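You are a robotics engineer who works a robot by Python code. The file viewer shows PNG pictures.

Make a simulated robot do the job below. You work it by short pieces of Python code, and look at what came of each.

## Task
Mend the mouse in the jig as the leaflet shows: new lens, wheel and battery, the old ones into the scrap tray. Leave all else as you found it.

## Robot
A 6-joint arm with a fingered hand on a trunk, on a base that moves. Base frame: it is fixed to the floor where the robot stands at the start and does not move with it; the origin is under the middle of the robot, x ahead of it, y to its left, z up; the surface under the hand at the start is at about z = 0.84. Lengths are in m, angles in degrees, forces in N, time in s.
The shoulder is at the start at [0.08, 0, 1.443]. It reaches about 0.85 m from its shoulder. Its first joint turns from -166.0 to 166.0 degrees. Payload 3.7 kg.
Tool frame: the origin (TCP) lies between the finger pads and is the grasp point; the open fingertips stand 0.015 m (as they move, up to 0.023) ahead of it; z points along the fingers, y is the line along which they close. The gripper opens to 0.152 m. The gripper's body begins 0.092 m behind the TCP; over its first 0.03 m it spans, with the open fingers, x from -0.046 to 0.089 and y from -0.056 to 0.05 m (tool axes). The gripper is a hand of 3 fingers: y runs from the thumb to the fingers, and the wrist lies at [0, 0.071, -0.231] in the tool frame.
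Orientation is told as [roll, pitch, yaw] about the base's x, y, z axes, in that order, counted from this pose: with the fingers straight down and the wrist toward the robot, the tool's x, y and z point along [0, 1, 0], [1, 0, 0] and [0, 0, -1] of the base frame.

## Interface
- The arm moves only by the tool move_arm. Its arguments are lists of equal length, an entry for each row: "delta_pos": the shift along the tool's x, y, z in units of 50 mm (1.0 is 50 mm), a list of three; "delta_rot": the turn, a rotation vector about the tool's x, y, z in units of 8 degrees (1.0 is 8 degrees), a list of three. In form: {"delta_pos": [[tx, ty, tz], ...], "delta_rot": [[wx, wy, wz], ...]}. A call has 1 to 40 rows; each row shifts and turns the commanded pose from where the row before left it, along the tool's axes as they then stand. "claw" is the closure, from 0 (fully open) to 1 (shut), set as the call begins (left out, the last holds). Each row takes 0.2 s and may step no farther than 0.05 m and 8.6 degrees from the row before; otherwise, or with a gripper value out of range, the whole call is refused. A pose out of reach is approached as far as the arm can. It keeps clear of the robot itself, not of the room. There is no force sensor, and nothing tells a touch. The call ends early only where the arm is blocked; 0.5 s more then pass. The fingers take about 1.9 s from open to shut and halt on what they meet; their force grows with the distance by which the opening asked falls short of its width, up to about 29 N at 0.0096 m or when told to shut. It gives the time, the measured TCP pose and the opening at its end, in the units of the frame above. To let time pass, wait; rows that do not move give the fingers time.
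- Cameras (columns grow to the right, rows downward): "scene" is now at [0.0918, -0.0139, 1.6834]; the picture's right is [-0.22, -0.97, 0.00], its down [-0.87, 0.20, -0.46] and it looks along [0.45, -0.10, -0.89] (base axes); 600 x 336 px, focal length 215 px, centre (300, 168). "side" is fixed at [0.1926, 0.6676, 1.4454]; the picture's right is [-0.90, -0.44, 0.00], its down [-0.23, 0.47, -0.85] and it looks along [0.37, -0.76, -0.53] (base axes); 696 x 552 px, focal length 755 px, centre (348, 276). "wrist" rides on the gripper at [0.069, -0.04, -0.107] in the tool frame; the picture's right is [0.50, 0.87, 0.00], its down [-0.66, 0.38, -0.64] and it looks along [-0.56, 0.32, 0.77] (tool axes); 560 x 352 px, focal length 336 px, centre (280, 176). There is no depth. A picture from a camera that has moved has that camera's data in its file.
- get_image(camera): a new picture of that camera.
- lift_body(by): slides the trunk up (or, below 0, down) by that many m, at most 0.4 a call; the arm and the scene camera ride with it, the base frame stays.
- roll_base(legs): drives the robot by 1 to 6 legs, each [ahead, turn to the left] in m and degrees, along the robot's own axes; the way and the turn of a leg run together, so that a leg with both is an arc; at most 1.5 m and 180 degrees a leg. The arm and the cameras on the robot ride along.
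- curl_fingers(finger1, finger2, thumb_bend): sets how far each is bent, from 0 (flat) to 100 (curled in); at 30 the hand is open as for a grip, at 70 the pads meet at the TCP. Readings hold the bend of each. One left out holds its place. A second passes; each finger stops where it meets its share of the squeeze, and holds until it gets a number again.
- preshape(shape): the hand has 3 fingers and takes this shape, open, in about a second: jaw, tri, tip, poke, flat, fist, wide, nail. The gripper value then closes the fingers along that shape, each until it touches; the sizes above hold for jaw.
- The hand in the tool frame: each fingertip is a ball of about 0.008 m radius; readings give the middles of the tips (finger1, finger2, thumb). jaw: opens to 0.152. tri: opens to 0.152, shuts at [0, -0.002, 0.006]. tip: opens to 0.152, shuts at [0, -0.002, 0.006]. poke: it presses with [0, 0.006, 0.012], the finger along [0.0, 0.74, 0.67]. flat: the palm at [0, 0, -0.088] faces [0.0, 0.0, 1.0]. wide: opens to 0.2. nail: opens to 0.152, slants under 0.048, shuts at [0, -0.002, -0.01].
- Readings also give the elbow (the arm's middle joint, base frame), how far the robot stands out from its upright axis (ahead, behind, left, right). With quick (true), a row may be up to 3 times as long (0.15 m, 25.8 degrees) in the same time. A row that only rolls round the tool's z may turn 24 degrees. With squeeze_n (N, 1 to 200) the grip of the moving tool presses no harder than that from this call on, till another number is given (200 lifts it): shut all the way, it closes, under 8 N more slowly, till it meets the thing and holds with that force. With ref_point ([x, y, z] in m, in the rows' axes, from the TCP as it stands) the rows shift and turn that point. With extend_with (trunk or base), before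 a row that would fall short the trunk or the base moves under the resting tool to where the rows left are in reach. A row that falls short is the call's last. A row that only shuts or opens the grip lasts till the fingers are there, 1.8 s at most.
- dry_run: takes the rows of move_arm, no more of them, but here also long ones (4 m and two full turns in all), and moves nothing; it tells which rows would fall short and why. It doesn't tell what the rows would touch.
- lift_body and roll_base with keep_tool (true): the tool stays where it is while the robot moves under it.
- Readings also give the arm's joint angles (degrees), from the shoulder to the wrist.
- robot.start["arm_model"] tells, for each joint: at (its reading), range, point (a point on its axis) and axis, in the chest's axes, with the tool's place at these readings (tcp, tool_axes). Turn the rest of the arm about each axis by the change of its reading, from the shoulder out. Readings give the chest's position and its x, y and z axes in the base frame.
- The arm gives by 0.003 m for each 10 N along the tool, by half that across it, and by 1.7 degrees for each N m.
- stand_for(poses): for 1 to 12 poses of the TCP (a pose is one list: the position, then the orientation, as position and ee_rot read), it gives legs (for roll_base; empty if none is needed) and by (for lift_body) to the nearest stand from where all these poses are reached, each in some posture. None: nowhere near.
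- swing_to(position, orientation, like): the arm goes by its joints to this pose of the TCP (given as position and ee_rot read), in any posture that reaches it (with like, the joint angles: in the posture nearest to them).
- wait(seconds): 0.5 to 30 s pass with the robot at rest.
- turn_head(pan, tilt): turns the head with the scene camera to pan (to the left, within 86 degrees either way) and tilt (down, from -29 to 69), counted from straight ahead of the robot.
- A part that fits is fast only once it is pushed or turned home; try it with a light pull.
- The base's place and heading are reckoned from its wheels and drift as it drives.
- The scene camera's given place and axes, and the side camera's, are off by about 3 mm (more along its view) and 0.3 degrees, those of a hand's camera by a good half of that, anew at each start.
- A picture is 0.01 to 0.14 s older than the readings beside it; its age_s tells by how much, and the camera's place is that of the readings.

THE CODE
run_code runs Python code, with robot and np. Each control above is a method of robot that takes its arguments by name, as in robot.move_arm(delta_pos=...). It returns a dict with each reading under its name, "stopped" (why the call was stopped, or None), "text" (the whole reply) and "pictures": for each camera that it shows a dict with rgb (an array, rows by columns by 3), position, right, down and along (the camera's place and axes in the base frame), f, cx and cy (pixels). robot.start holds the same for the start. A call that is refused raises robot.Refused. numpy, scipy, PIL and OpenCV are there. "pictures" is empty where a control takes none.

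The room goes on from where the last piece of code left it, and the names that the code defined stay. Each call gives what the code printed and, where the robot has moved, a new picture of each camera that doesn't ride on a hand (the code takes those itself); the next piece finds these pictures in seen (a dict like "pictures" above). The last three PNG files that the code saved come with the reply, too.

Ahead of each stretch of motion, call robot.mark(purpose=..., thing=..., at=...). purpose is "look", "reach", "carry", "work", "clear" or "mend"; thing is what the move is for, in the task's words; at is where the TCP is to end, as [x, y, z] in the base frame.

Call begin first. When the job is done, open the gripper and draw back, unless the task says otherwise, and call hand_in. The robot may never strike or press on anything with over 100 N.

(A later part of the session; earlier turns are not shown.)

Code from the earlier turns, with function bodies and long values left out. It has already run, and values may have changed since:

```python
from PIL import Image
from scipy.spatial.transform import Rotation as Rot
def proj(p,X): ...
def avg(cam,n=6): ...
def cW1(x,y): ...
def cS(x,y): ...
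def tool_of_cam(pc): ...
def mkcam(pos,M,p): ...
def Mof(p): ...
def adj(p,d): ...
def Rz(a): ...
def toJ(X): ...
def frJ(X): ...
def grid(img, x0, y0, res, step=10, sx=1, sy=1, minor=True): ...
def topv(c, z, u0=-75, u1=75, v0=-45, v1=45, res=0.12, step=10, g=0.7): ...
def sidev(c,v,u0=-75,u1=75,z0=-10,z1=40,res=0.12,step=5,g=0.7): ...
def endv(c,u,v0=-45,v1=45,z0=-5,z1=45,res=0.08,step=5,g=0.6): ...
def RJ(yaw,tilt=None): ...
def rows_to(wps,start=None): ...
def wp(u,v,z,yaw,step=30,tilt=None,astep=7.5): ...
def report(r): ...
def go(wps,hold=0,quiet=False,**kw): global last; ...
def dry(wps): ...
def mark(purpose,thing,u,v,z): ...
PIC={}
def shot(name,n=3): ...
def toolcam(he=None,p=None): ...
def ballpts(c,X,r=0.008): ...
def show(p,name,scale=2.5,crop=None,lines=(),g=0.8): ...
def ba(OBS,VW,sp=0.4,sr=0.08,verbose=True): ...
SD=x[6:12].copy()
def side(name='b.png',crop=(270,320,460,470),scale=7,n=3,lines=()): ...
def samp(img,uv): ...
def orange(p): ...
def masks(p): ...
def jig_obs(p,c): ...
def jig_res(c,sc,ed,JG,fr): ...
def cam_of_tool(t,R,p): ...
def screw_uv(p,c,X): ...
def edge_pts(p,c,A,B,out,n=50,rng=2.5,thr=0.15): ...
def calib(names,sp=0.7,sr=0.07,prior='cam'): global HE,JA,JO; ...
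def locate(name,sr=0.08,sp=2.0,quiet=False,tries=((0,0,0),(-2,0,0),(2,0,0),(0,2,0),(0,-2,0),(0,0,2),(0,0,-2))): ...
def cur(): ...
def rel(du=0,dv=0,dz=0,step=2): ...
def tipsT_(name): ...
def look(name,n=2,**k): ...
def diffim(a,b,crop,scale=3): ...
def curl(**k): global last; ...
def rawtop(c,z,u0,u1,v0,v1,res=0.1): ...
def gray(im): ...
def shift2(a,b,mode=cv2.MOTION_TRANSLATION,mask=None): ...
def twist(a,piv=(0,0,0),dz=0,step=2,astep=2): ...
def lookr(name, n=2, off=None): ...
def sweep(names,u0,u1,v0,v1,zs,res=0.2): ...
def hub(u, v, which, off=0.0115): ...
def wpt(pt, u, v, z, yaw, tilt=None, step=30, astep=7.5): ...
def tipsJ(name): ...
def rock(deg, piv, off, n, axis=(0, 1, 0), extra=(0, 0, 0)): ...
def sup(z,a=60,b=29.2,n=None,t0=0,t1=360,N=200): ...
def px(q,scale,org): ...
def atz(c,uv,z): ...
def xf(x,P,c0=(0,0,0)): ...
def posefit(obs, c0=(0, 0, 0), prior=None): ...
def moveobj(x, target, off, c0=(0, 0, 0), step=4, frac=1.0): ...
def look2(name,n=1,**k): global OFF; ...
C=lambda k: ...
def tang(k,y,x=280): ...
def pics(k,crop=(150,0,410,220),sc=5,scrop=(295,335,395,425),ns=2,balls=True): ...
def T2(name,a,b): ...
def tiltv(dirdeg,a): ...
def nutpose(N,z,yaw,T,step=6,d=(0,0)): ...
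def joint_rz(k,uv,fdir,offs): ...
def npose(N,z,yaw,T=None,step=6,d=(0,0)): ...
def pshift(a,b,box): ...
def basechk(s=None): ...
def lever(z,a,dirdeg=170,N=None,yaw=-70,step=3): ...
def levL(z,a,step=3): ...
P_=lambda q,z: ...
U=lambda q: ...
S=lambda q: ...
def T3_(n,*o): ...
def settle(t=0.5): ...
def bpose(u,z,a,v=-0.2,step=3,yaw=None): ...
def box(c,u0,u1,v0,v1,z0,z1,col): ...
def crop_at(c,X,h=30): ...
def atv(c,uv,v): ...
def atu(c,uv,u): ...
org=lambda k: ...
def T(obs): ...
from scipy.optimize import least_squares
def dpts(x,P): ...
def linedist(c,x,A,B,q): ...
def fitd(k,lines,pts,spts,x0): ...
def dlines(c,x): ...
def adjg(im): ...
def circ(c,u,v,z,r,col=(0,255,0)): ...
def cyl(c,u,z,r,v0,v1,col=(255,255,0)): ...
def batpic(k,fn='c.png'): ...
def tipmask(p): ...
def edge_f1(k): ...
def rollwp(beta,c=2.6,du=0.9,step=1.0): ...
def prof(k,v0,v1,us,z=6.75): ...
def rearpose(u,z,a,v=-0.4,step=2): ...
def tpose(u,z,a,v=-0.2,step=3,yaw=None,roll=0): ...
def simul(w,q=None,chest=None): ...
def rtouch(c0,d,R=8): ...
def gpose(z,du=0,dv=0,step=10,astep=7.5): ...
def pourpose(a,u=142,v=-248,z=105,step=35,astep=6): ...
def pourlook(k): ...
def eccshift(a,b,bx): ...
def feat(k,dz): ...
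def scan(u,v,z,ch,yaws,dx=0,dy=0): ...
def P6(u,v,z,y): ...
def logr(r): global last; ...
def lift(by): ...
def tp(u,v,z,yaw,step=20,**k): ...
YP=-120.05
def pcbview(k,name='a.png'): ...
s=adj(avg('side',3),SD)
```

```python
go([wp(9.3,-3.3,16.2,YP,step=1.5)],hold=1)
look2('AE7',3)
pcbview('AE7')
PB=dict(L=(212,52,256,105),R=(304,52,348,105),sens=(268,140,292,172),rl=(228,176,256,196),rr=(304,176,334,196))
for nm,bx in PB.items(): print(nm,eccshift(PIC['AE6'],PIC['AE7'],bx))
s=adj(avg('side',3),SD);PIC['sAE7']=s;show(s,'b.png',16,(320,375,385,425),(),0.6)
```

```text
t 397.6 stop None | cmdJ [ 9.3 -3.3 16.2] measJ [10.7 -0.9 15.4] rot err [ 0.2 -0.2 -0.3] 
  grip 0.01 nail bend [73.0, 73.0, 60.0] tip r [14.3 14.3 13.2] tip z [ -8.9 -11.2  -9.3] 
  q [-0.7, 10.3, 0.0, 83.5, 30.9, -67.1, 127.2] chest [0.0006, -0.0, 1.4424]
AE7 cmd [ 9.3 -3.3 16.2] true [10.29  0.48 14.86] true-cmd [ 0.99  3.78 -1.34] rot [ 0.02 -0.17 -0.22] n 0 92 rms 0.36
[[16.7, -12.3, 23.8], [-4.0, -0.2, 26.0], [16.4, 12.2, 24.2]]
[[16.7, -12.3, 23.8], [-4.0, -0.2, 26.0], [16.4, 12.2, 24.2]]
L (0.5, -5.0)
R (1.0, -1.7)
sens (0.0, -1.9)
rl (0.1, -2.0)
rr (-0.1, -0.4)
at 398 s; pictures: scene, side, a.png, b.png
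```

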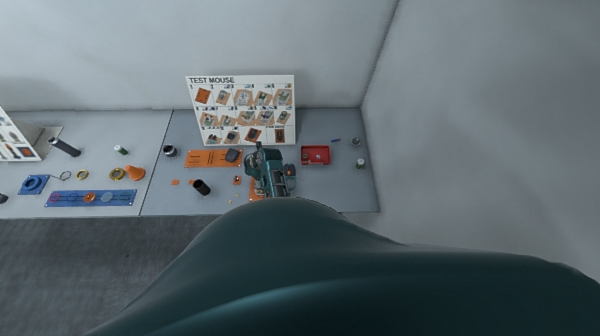

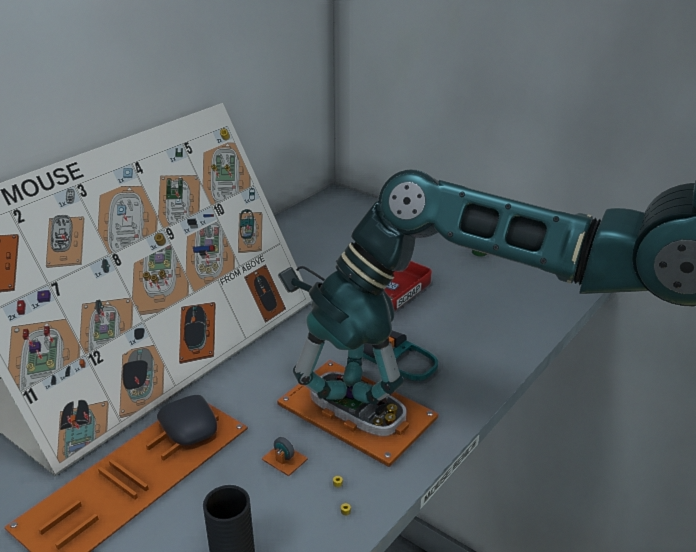

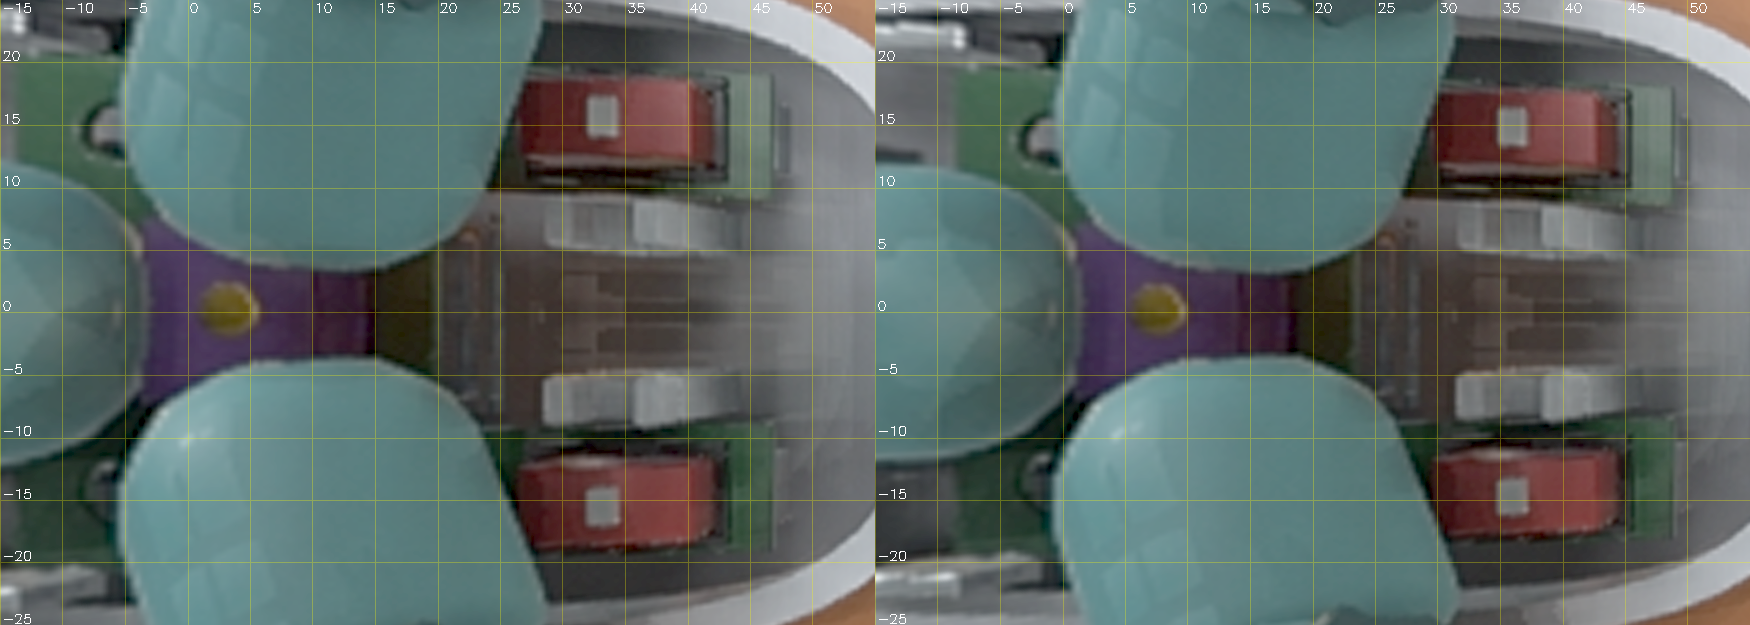

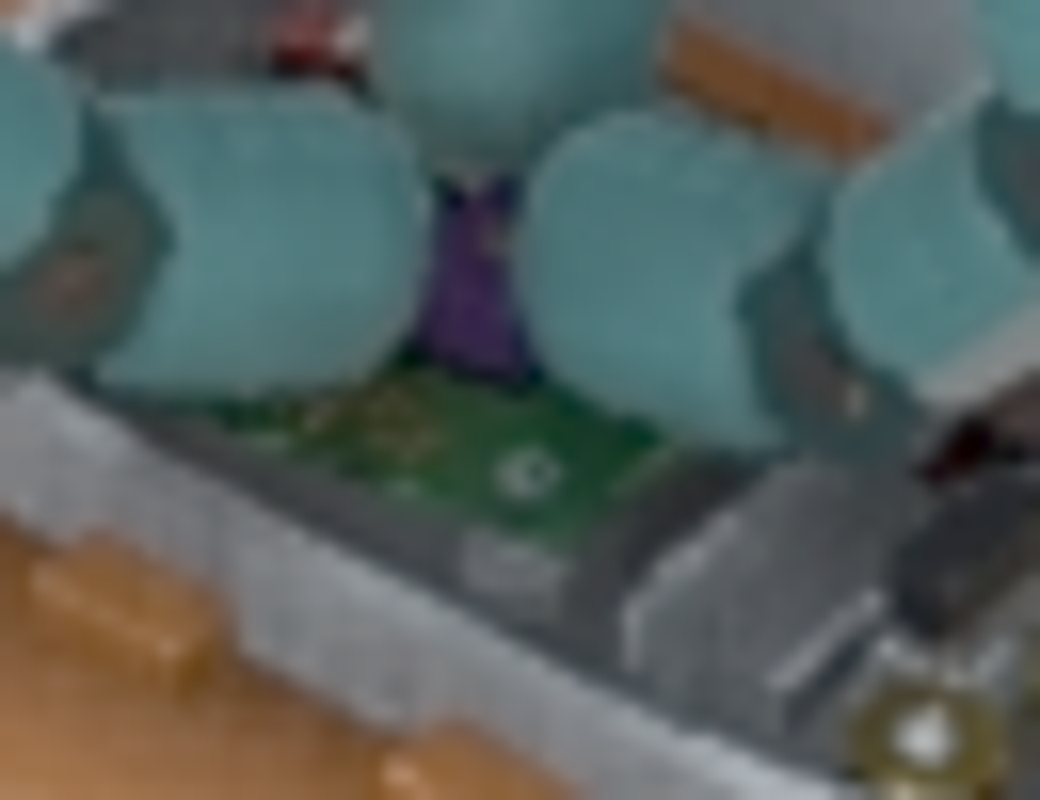

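```python
p=look2('AE8',5)
a=show(p,None,16,(225,160,270,205),(),0.45);b=show(p,None,16,(290,160,335,205),(),0.4)
Image.fromarray(np.hstack([a,b])).save('a.png')
# fit the board pose from its corners
c=C('AE8')
im=show(p,'b.png',6,(200,30,360,210),(),0.5)
s=adj(avg('side',6),SD)
L=[(proj(s,np.array([frJ([-3.3+1.75*np.cos(t),14.4+1.75*np.sin(t),12]) for t in np.linspace(0,6.3,30)])),(255,0,0))]
show(s,'c.png',30,(338,392,368,418),L,0.5)
```

```text
AE8 cmd [ 9.3 -3.3 16.2] true [10.29  0.48 14.86] true-cmd [ 0.99  3.78 -1.34] rot [ 0.02 -0.17 -0.22] n 0 92 rms 0.36
[[16.7, -12.3, 23.8], [-4.0, -0.2, 26.0], [16.4, 12.2, 24.2]]
[[16.7, -12.3, 23.8], [-4.0, -0.2, 26.0], [16.4, 12.2, 24.2]]
at 398 s; pictures: a.png, b.png, c.png
```

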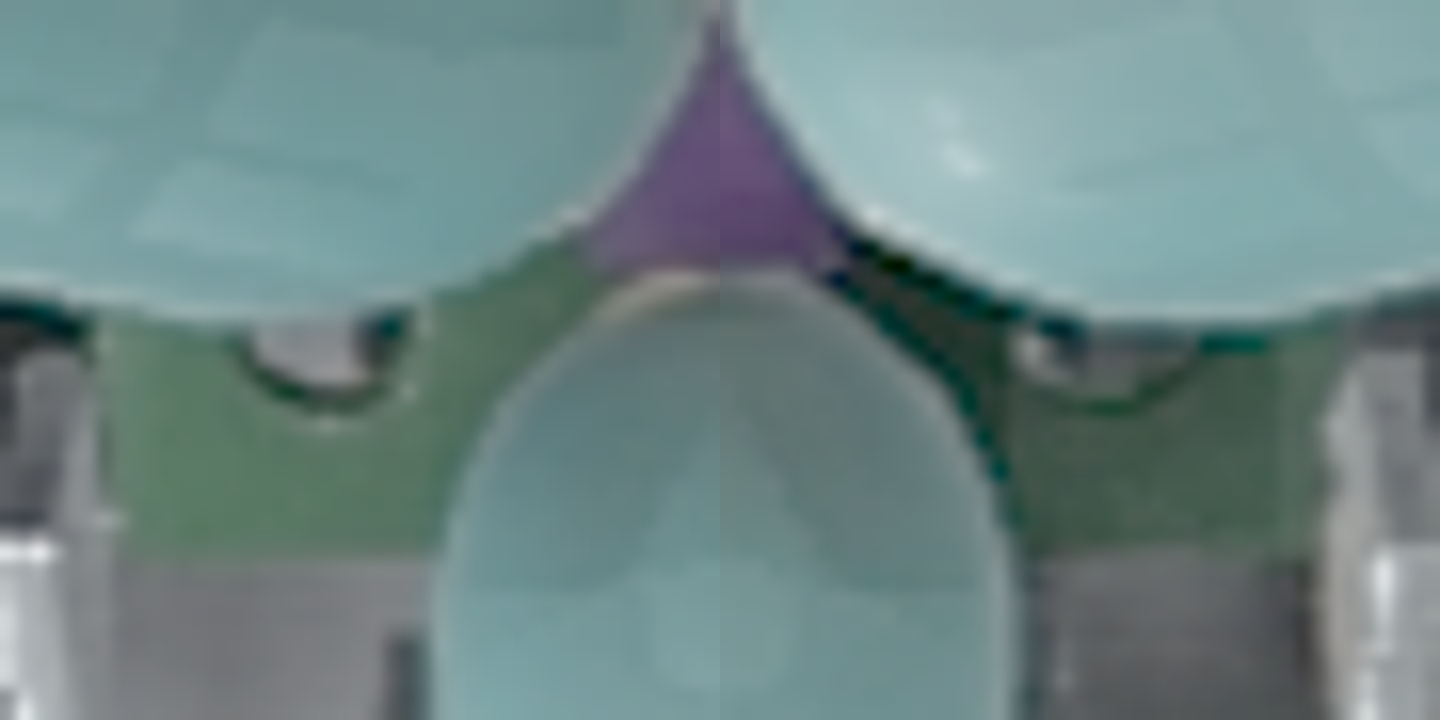

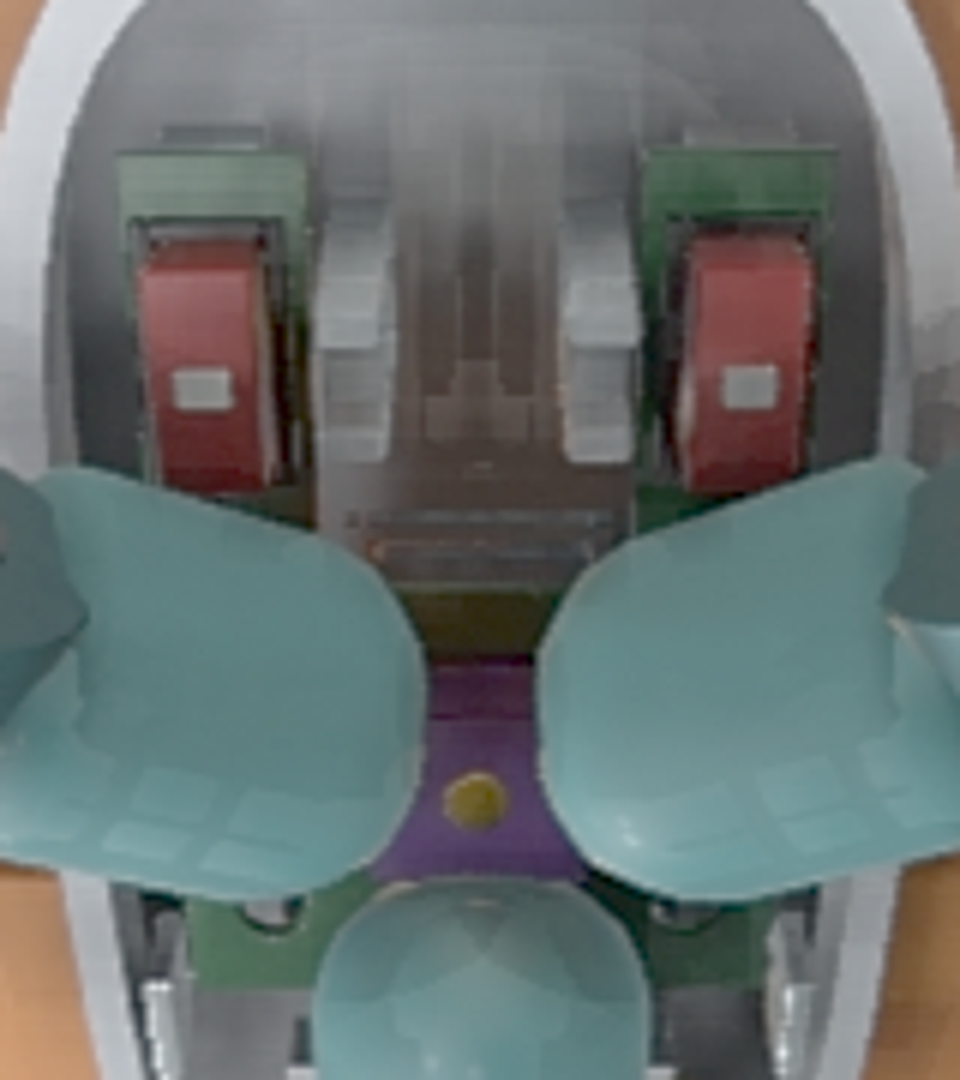

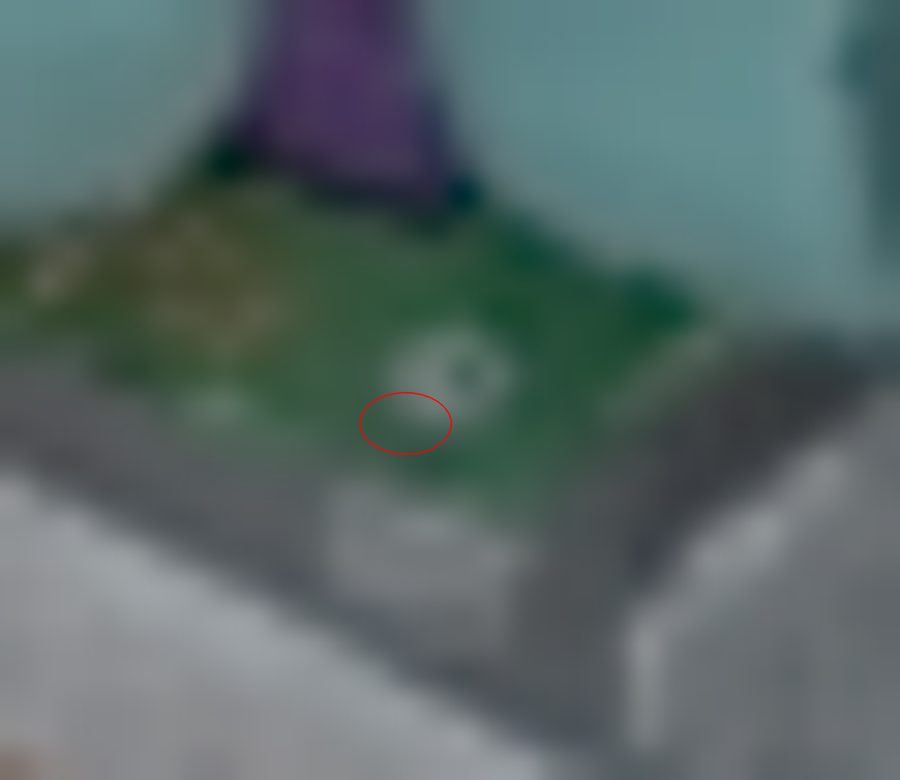

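```python
def fitpose(c,P,UV,x0):
    def f(x):
        Q=Rot.from_euler('xyz',x[3:],degrees=True).apply(P)+x[:3]
        return (proj(c,np.array([frJ(q) for q in Q]))-UV).ravel()
    s=least_squares(f,x0);return s.x,np.abs(s.fun).max()
# board frame: origin between the holes on the top face
Pb=np.array([[49.3,20,0],[49.3,-20,0],[-6.9,20,0],[-6.9,-20,0],[-2.3,14,0],[-2.3,-14,0],[11.9,0,7.0]])
UV=np.array([[220,55.5],[339.3,55.0],[232,194.9],[327.7,194.7],[245.5,186.2],[314.3,186.0],[279.3,163.5]])
x,e=fitpose(C('AE8'),Pb,UV,[-4,0,14,0,5,0]);print(x.round(2),e)
x,e=fitpose(C('AE8'),Pb[:6],UV[:6],[-4,0,14,0,5,0]);print(x.round(2),e)
for k in ['AE1']:
    c=C(k);print(proj(c,np.array([frJ(q) for q in [(153.8,20.3,-8.2),(153.8,-19.4,-8.2),(97.4,20.6,-8.2),(97.4,-19.1,-8.2),(110.2,0.8,-8.2)]])))
print(atz(C('AE1'),proj(C('AE1'),frJ([110.2,0.8,-8.2])),-1.2))
print([k for k in PIC if k[0] in 'TU'])
ims=[topv(C(k),7.3,-15,55,-25,25,res=0.08,step=5,g=0.55) for k in ['U1','U0']]
Image.fromarray(np.hstack(ims)).save('a.png')
```

```text
[-4.1   0.13 14.12 -0.14  9.7  -0.14] 0.5137431721699386
[-4.09  0.1  14.13  0.16  9.65 -0.17] 0.4596703682726684
[[219.2289  63.7526]
 [342.6539  62.0768]
 [235.669  192.024 ]
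 [328.0004 191.1089]
 [281.3132 168.4042]]
[115.8534   0.7511  -1.2   ]
['T0', 'T1', 'T2', 'T3', 'T4', 'T5', 'T6', 'T7', 'U0', 'U1', 'U2', 'U3', 'U4', 'U5', 'U6', 'U7']
at 398 s; pictures: a.png
```

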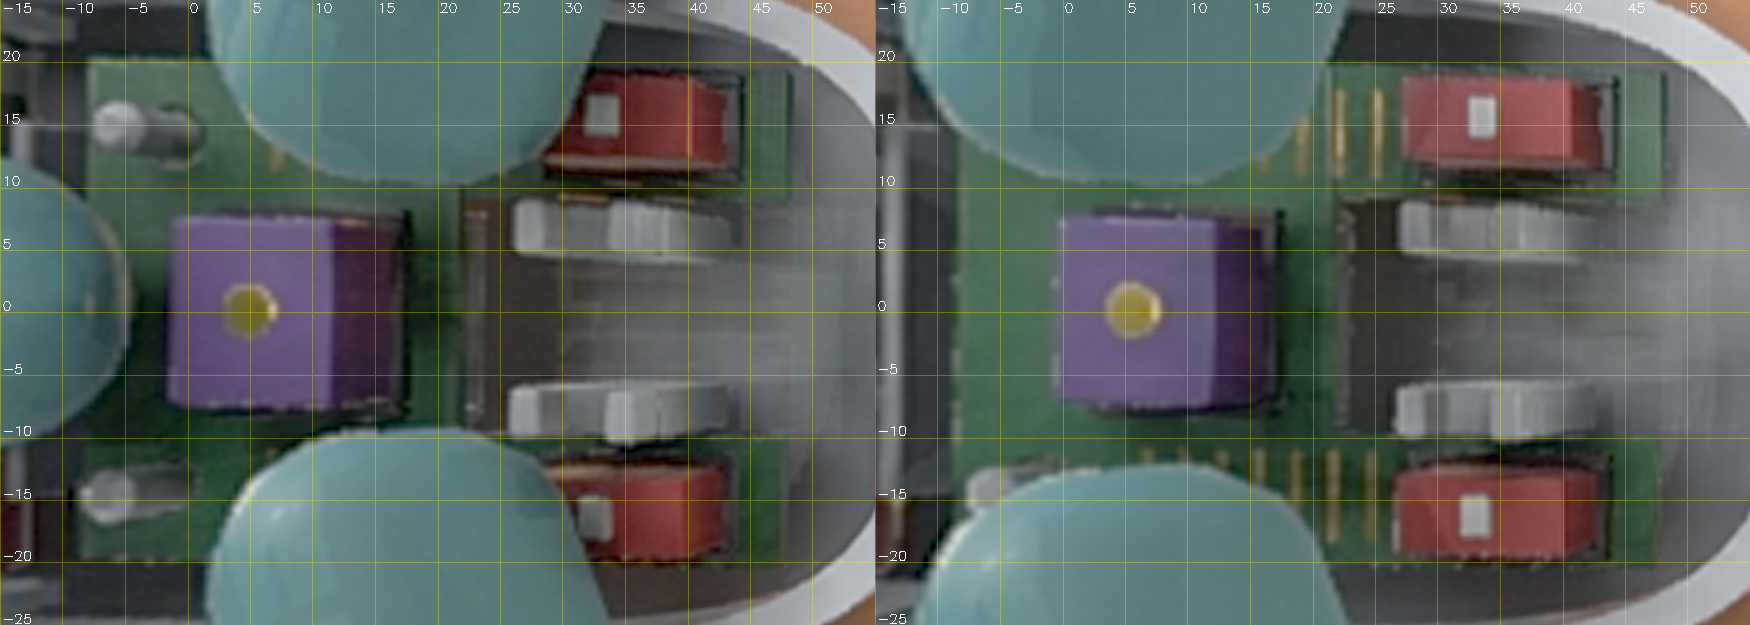

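```python
mark('mend','circuit board',12.1,0.6,15)
go([wp(9.6,-3.3,17.7,YP,step=2),wp(11.1,-3.2,17.7,YP,step=2)],hold=1)
p=look2('AE9',4)
a=show(p,None,16,(225,160,270,205),(),0.45);b=show(p,None,16,(290,160,335,205),(),0.4)
Image.fromarray(np.hstack([a,b])).save('a.png')
im=show(p,'b.png',6,(200,30,360,210),(),0.5)
Image.fromarray(topv(C('AE9'),17.5,25,50,-12,12,res=0.04,step=5,g=0.55)).save('c.png')
```

```text
t 398.5 stop None | cmdJ [11.1 -3.2 17.7] measJ [12.9 -1.6 15.5] rot err [ 0.1 -0.2 -0.3] 
  grip 0.0092 nail bend [73.0, 73.0, 60.0] tip r [13.8 14.1 13.2] tip z [-10.3  -9.9  -9.3] 
  q [-0.6, 10.6, 0.0, 83.2, 30.9, -67.2, 127.2] chest [0.0011, 0.0001, 1.4423]
AE9 cmd [11.1 -3.2 17.7] true [11.95  0.39 14.71] true-cmd [ 0.85  3.59 -2.99] rot [ 0.04 -0.11 -0.24] n 0 94 rms 0.38
[[18.9, -11.5, 25.0], [-2.2, 0.6, 24.6], [18.1, 12.1, 24.0]]
[[18.9, -11.5, 25.0], [-2.2, 0.6, 24.6], [18.1, 12.1, 24.0]]
at 399 s; pictures: scene, side, a.png, b.png, c.png
```

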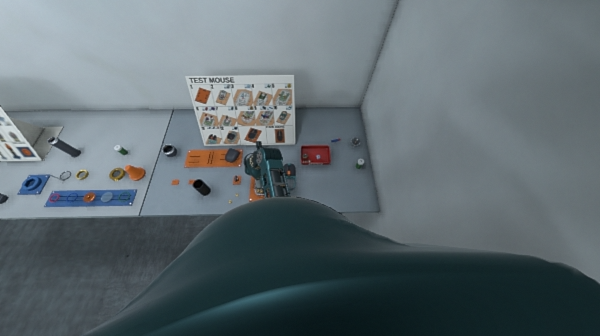

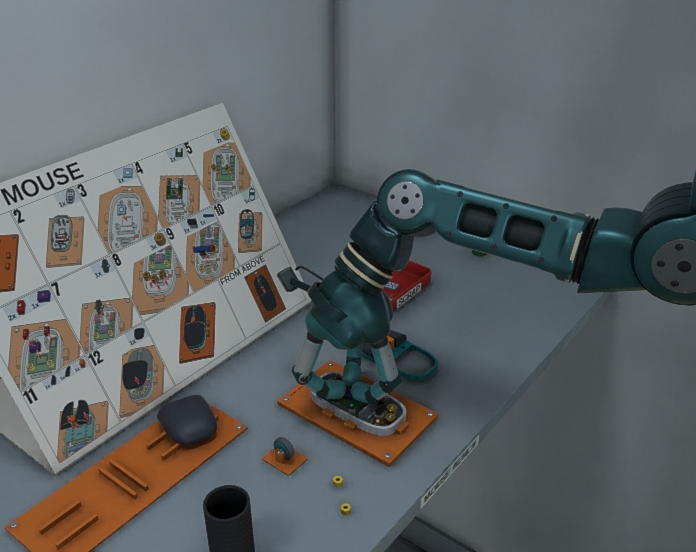

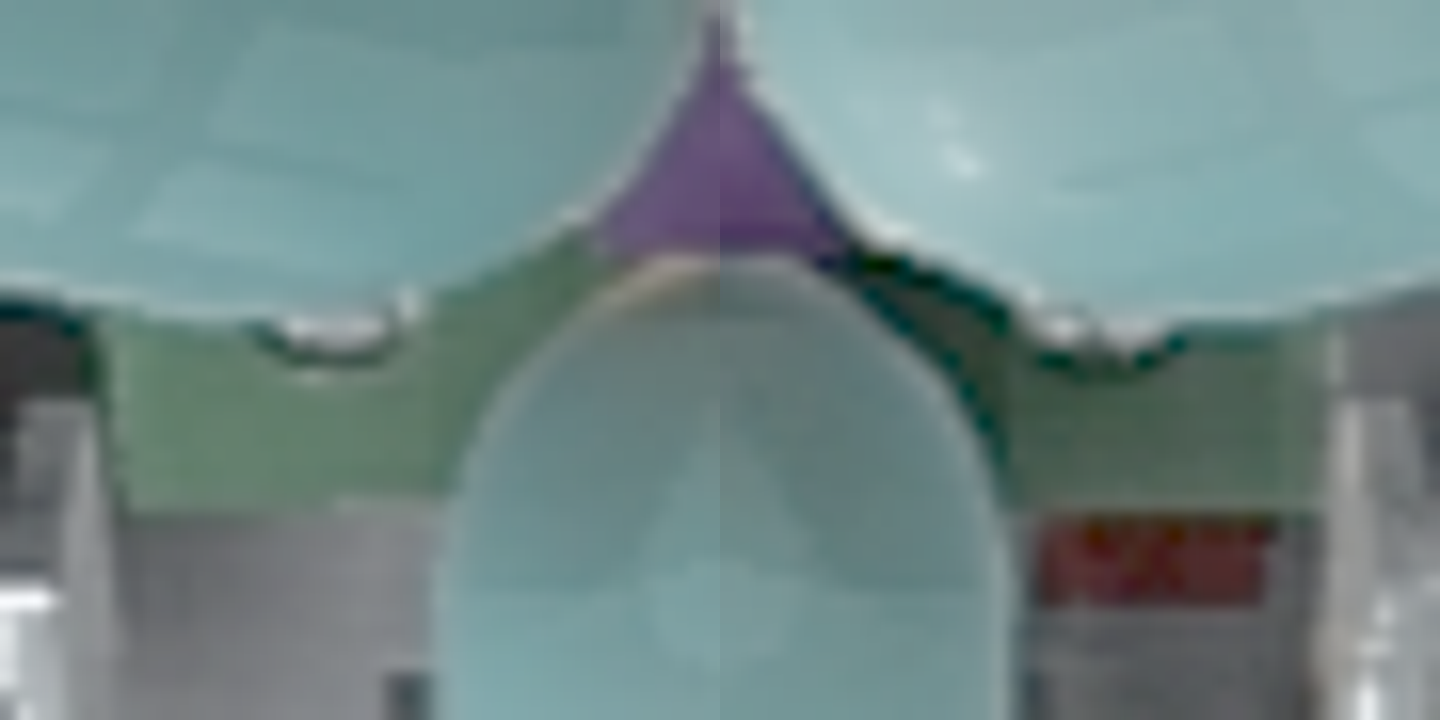

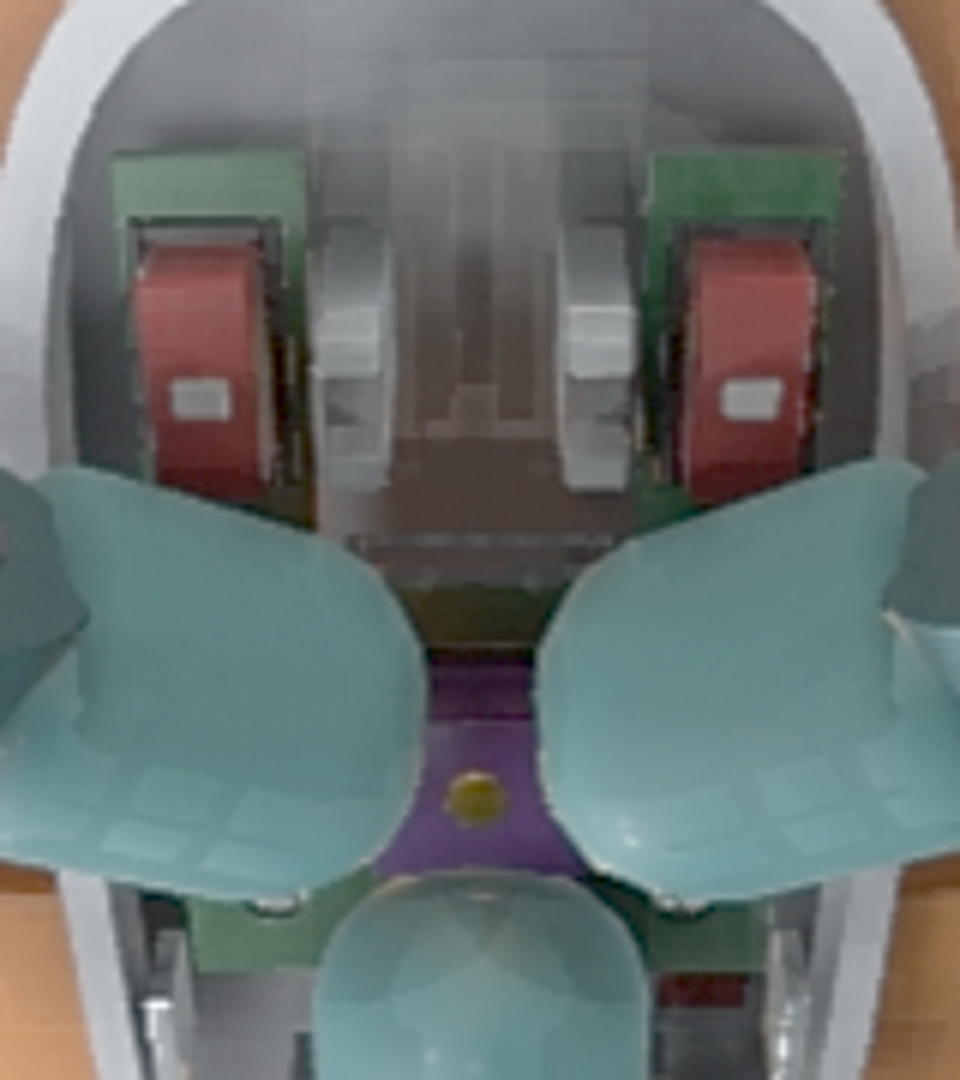

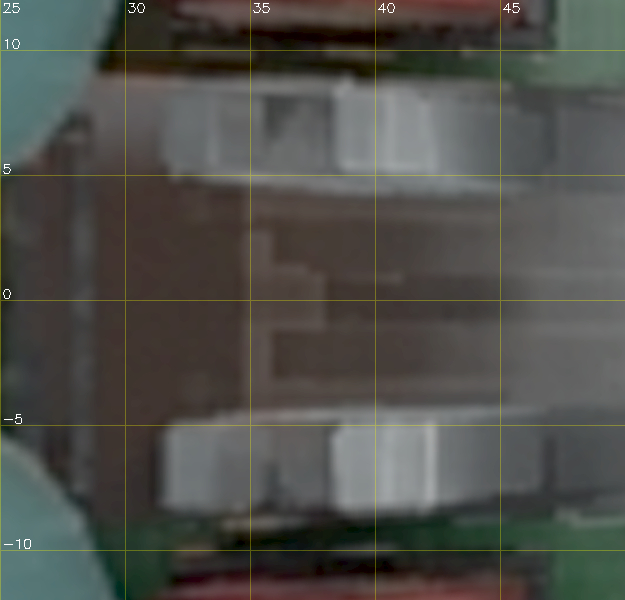

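```python
UV=np.array([[218.8,55.7],[340.3,55.2],[232.5,192.0],[327.7,191.8],[245.5,183.2],[314.3,183.2],[279.3,163.0]])
x,e=fitpose(C('AE9'),Pb,UV,[-4,0,14,0,5,0]);print(x.round(2),e)
mark('carry','circuit board',11.8,0.5,10)
go([wp(11.0,-3.2,15.2,YP,step=1.3)],hold=1)
p=look2('AF0',3)
im=show(p,'b.png',6,(200,30,360,210),(),0.5)
s=adj(avg('side',3),SD);PIC['sAF0']=s;show(s,'c.png',16,(320,375,385,425),(),0.6)
```

```text
[-2.14  0.01 12.78 -0.3   5.86 -0.06] 0.7055898231872675
t 399.2 stop None | cmdJ [11.  -3.2 15.2] measJ [12.6 -1.3 12.2] rot err [ 0.2 -0.2 -0.3] 
  grip 0.0092 nail bend [73.0, 73.0, 60.0] tip r [13.8 14.1 13.2] tip z [-10.3  -9.9  -9.3] 
  q [-0.6, 10.6, 0.0, 82.7, 31.0, -66.8, 126.9] chest [0.001, 0.0001, 1.4424]
AF0 cmd [11.  -3.2 15.2] true [12.12  0.45 12.81] true-cmd [ 1.12  3.65 -2.39] rot [ 0.05 -0.15 -0.24] n 0 95 rms 0.39
[[19.0, -11.5, 23.1], [-2.0, 0.7, 22.7], [18.2, 12.1, 22.1]]
[[19.0, -11.5, 23.1], [-2.0, 0.7, 22.7], [18.2, 12.1, 22.1]]
at 399 s; pictures: scene, side, b.png, c.png
```

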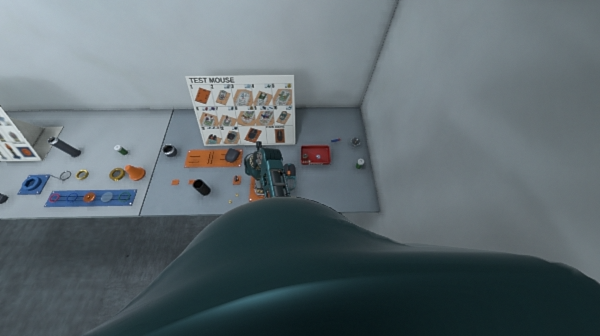

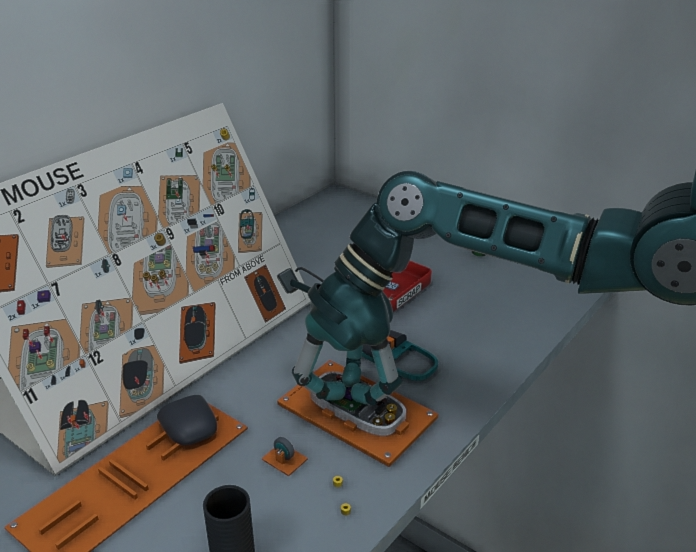

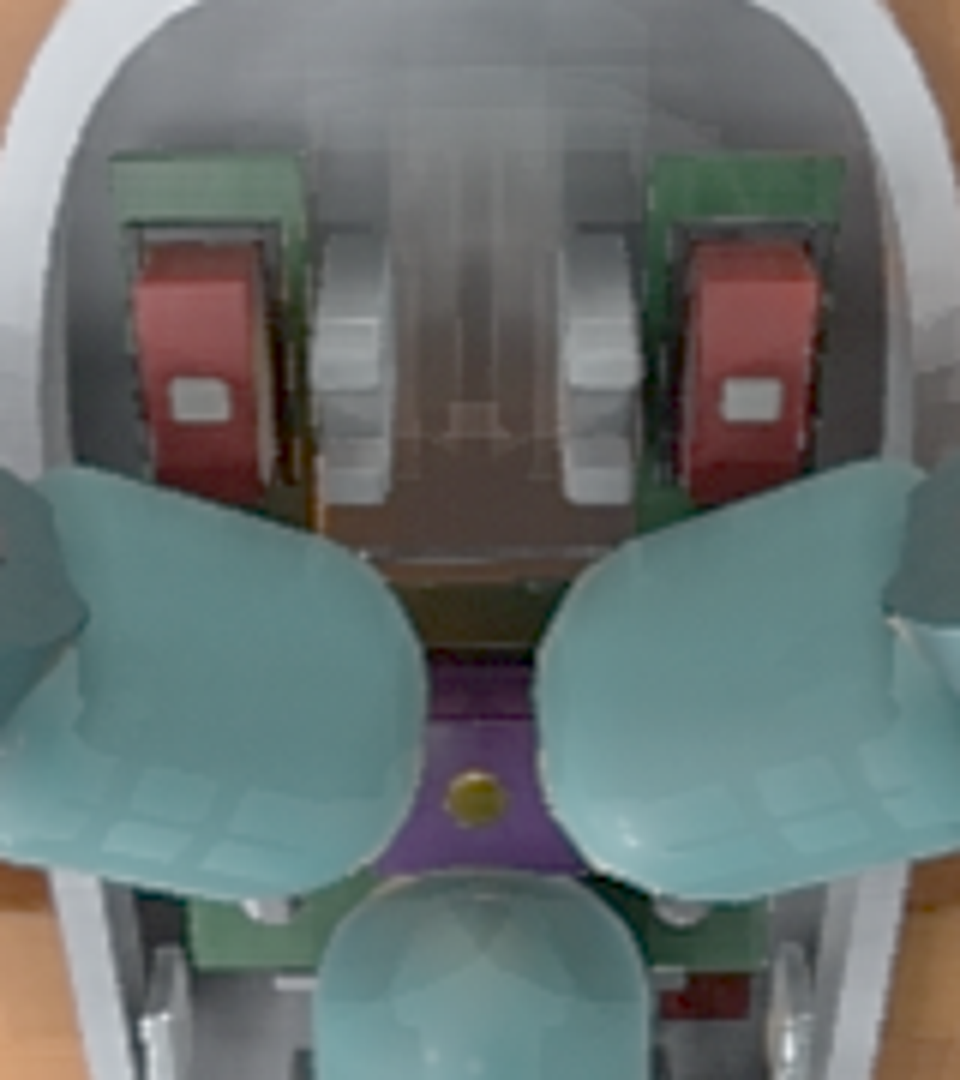

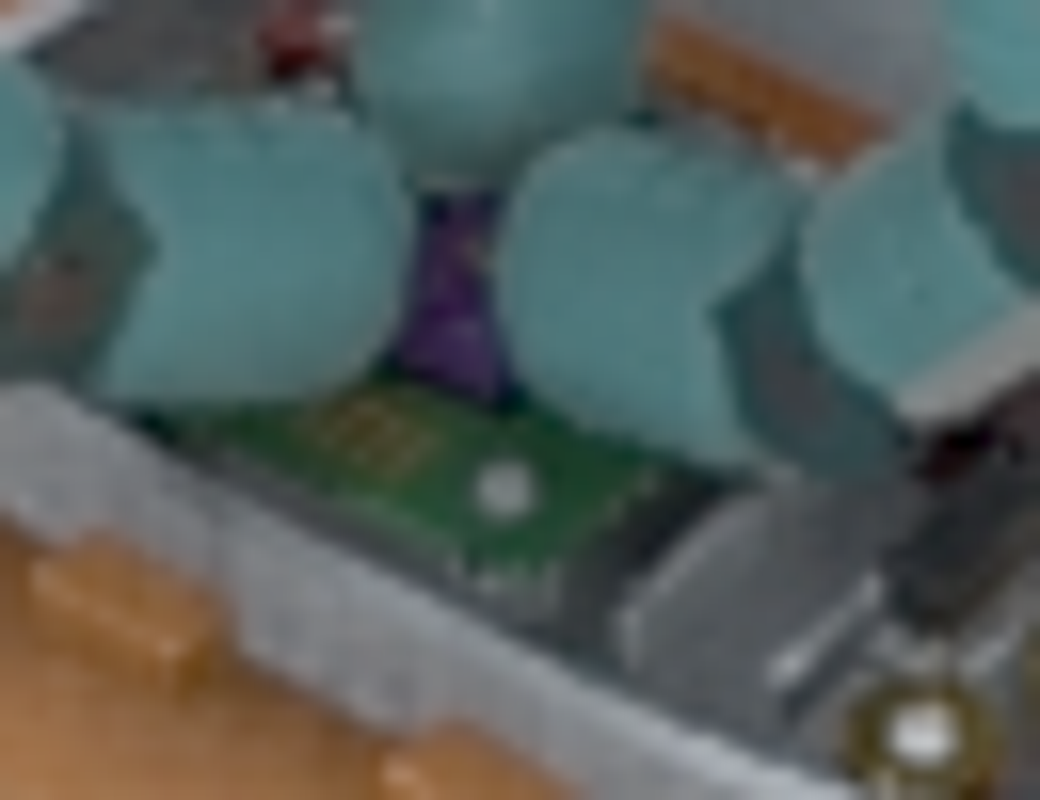

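```python
mark('work','circuit board',11.6,0.5,9.3)
go([wp(10.5,-3.2,11.0,YP,step=1.4)],hold=1)
p=look2('AF1',3)
Image.fromarray(np.hstack([topv(C(k),7.3,-15,55,-25,25,res=0.08,step=5,g=0.55) for k in ['AF1','U2']])).save('a.png')
s=adj(avg('side',3),SD);PIC['sAF1']=s
Image.fromarray(np.hstack([show(q,None,13,(320,375,385,425),(),0.6) for q in (s,PIC['sU2'])])).save('c.png')
```

```text
t 400.3 stop None | cmdJ [10.5 -3.2 11. ] measJ [13.  -0.8 10.5] rot err [ 0.2 -0.3 -0.3] 
  grip 0.0106 nail bend [73.0, 73.0, 60.0] tip r [13.8 14.1 13.9] tip z [-10.3  -9.9  -9.5] 
  q [-0.6, 10.6, 0.0, 82.1, 31.2, -66.2, 126.4] chest [0.0006, -0.0, 1.4424]
AF1 cmd [10.5 -3.2 11. ] true [11.55 -0.22  9.72] true-cmd [ 1.05  2.98 -1.28] rot [ 0.05 -0.18 -0.25] n 0 95 rms 0.4
[[18.4, -12.2, 20.0], [-2.6, 0.0, 19.6], [18.4, 11.8, 19.3]]
[[18.4, -12.2, 20.0], [-2.6, 0.0, 19.6], [18.4, 11.8, 19.3]]
at 400 s; pictures: scene, side, a.png, c.png
```

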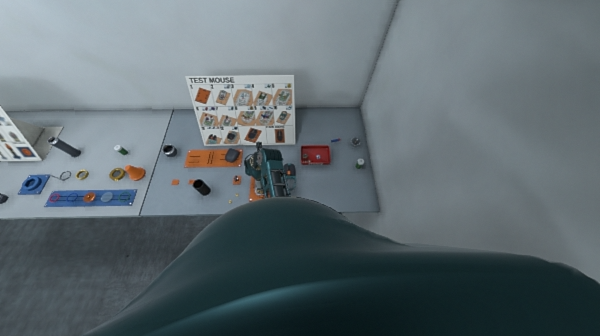

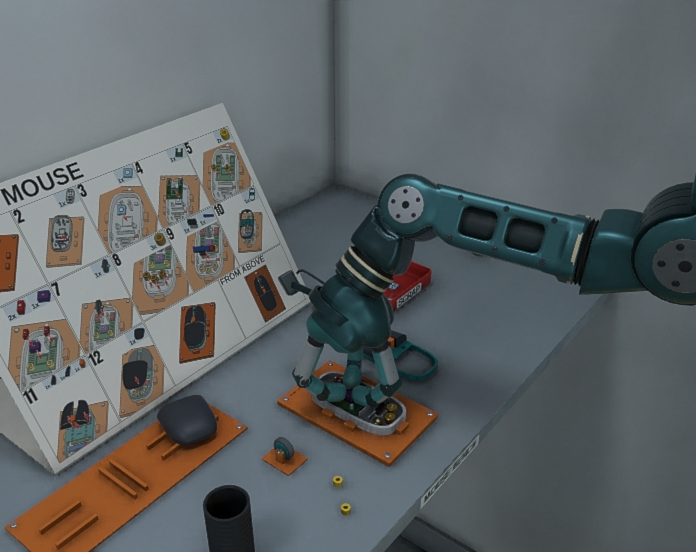

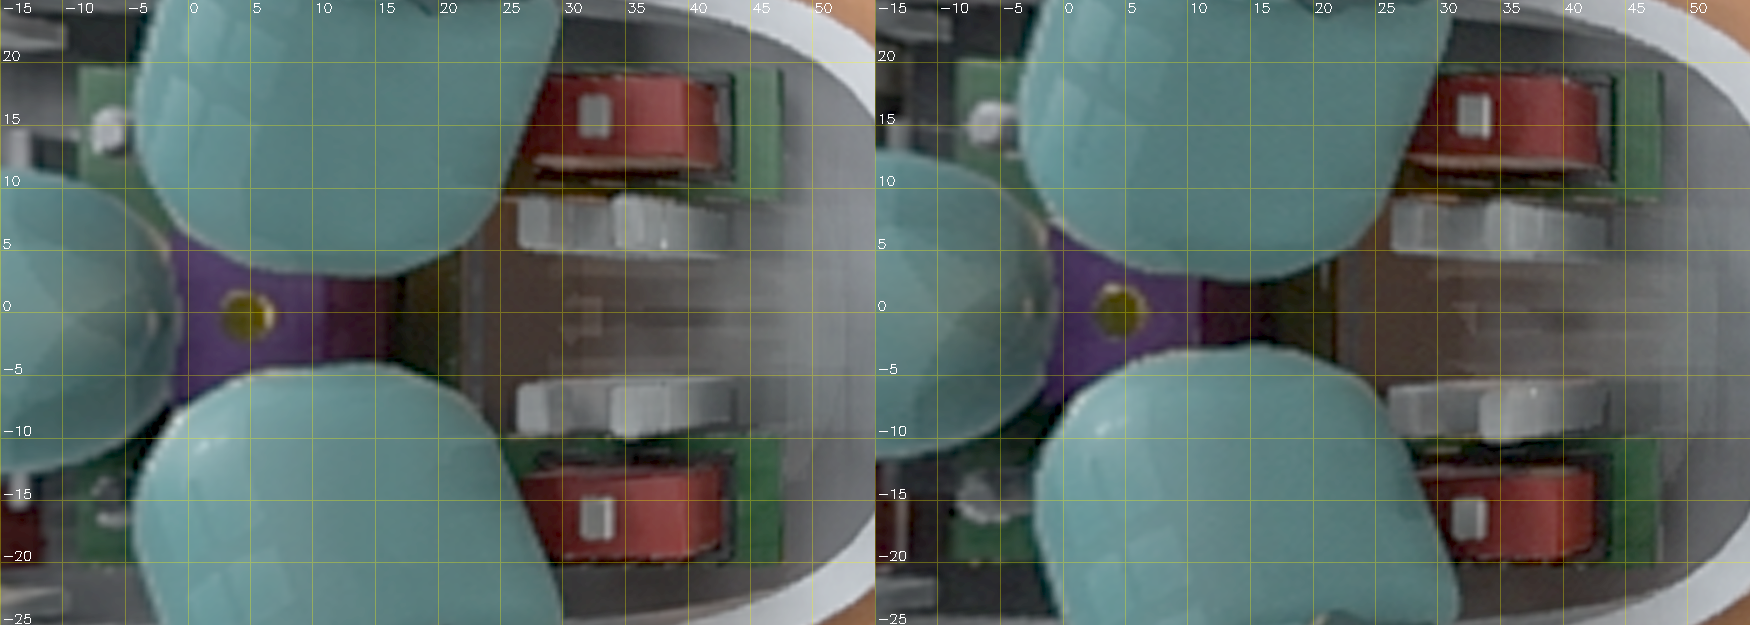

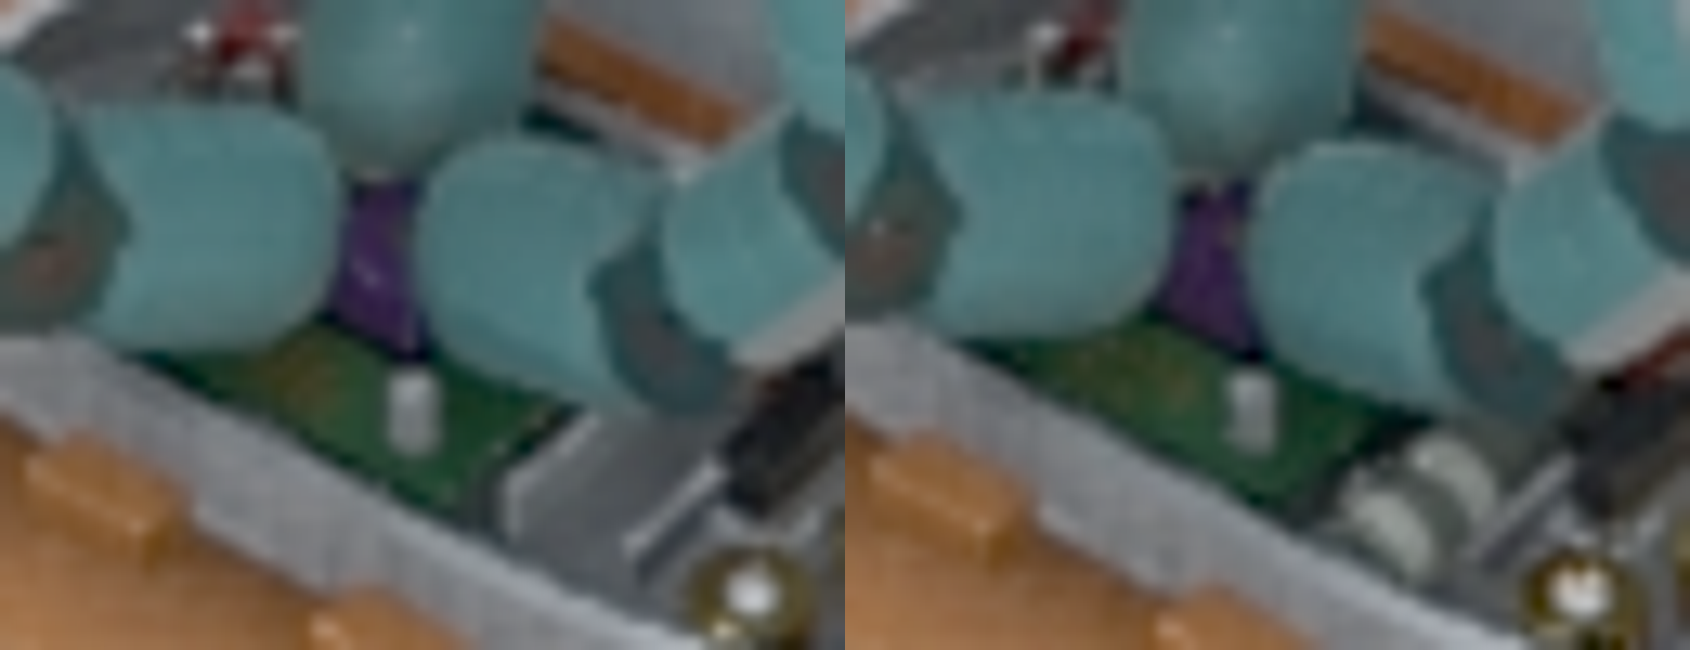

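```python
for k in ['S1','S2','T6','T7','R9','S0','T5','T3']:
    if k in PIC and 'tool' in PIC[k]: print(k,toJ(PIC[k]['tool'][0]).round(2),toJ(PIC[k]['cmd'][0]).round(2))
Image.fromarray(np.hstack([topv(C(k),-3.5,-95,-35,85,140,res=0.1,step=5,g=0.7) for k in ['AD7','AD1']])).save('a.png')
OF=np.array([0.6,3.0,-2.4])
mark('clear','circuit board',11.5,0,26)
go([wp(10.5,-3.2,12.0,YP,step=1.4)],hold=1,claw=0.875)
mark('reach','nut',-51,100,-8.3)
w=[tp(11,0,28,YP,step=9),tp(-35,72,30,-78,step=25),tp(-51,100.5,14,-70,step=18),tp(-51,100.5,1,-70,step=7)]
dry(w)
```

```text
S1 [-51.84 100.36  -8.1 ] [-50.  100.   -8.3]
S2 [-51.92 101.04  -8.5 ] [-50.  100.   -8.3]
T6 [-80.74 127.65  -3.52] [-80. 126.  -3.]
T7 [-81.11 126.57  -8.18] [-80.  126.   -8.3]
R9 [ -3.1  -14.84  14.88] [ -0.91 -14.63  15.  ]
S0 [-53.9   98.1   -0.23] [-50. 100.   2.]
T5 [-2.67 13.66 18.33] [-1.3  13.25 18.  ]
T3 [-2.71 14.53  8.88] [-1.5  13.75  8.8 ]
t 401.5 stop None | cmdJ [10.5 -3.2 12. ] measJ [12.9 -0.9 10.3] rot err [ 0.2 -0.2 -0.3] 
  grip 0.0179 nail bend [71.0, 71.0, 57.0] tip r [16.8 17.9 17.2] tip z [-10.1 -10.  -10.1] 
  q [-0.6, 10.5, 0.0, 82.1, 31.2, -66.2, 126.5] chest [0.001, 0.0001, 1.4424]
14 rows: every row is in reach
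fingertips at the last pose, as now bent (base frame): [[0.464, 0.161, 0.861], [0.433, 0.156, 0.861], [0.446, 0.184, 0.861]]
at 402 s; pictures: scene, side, a.png
```

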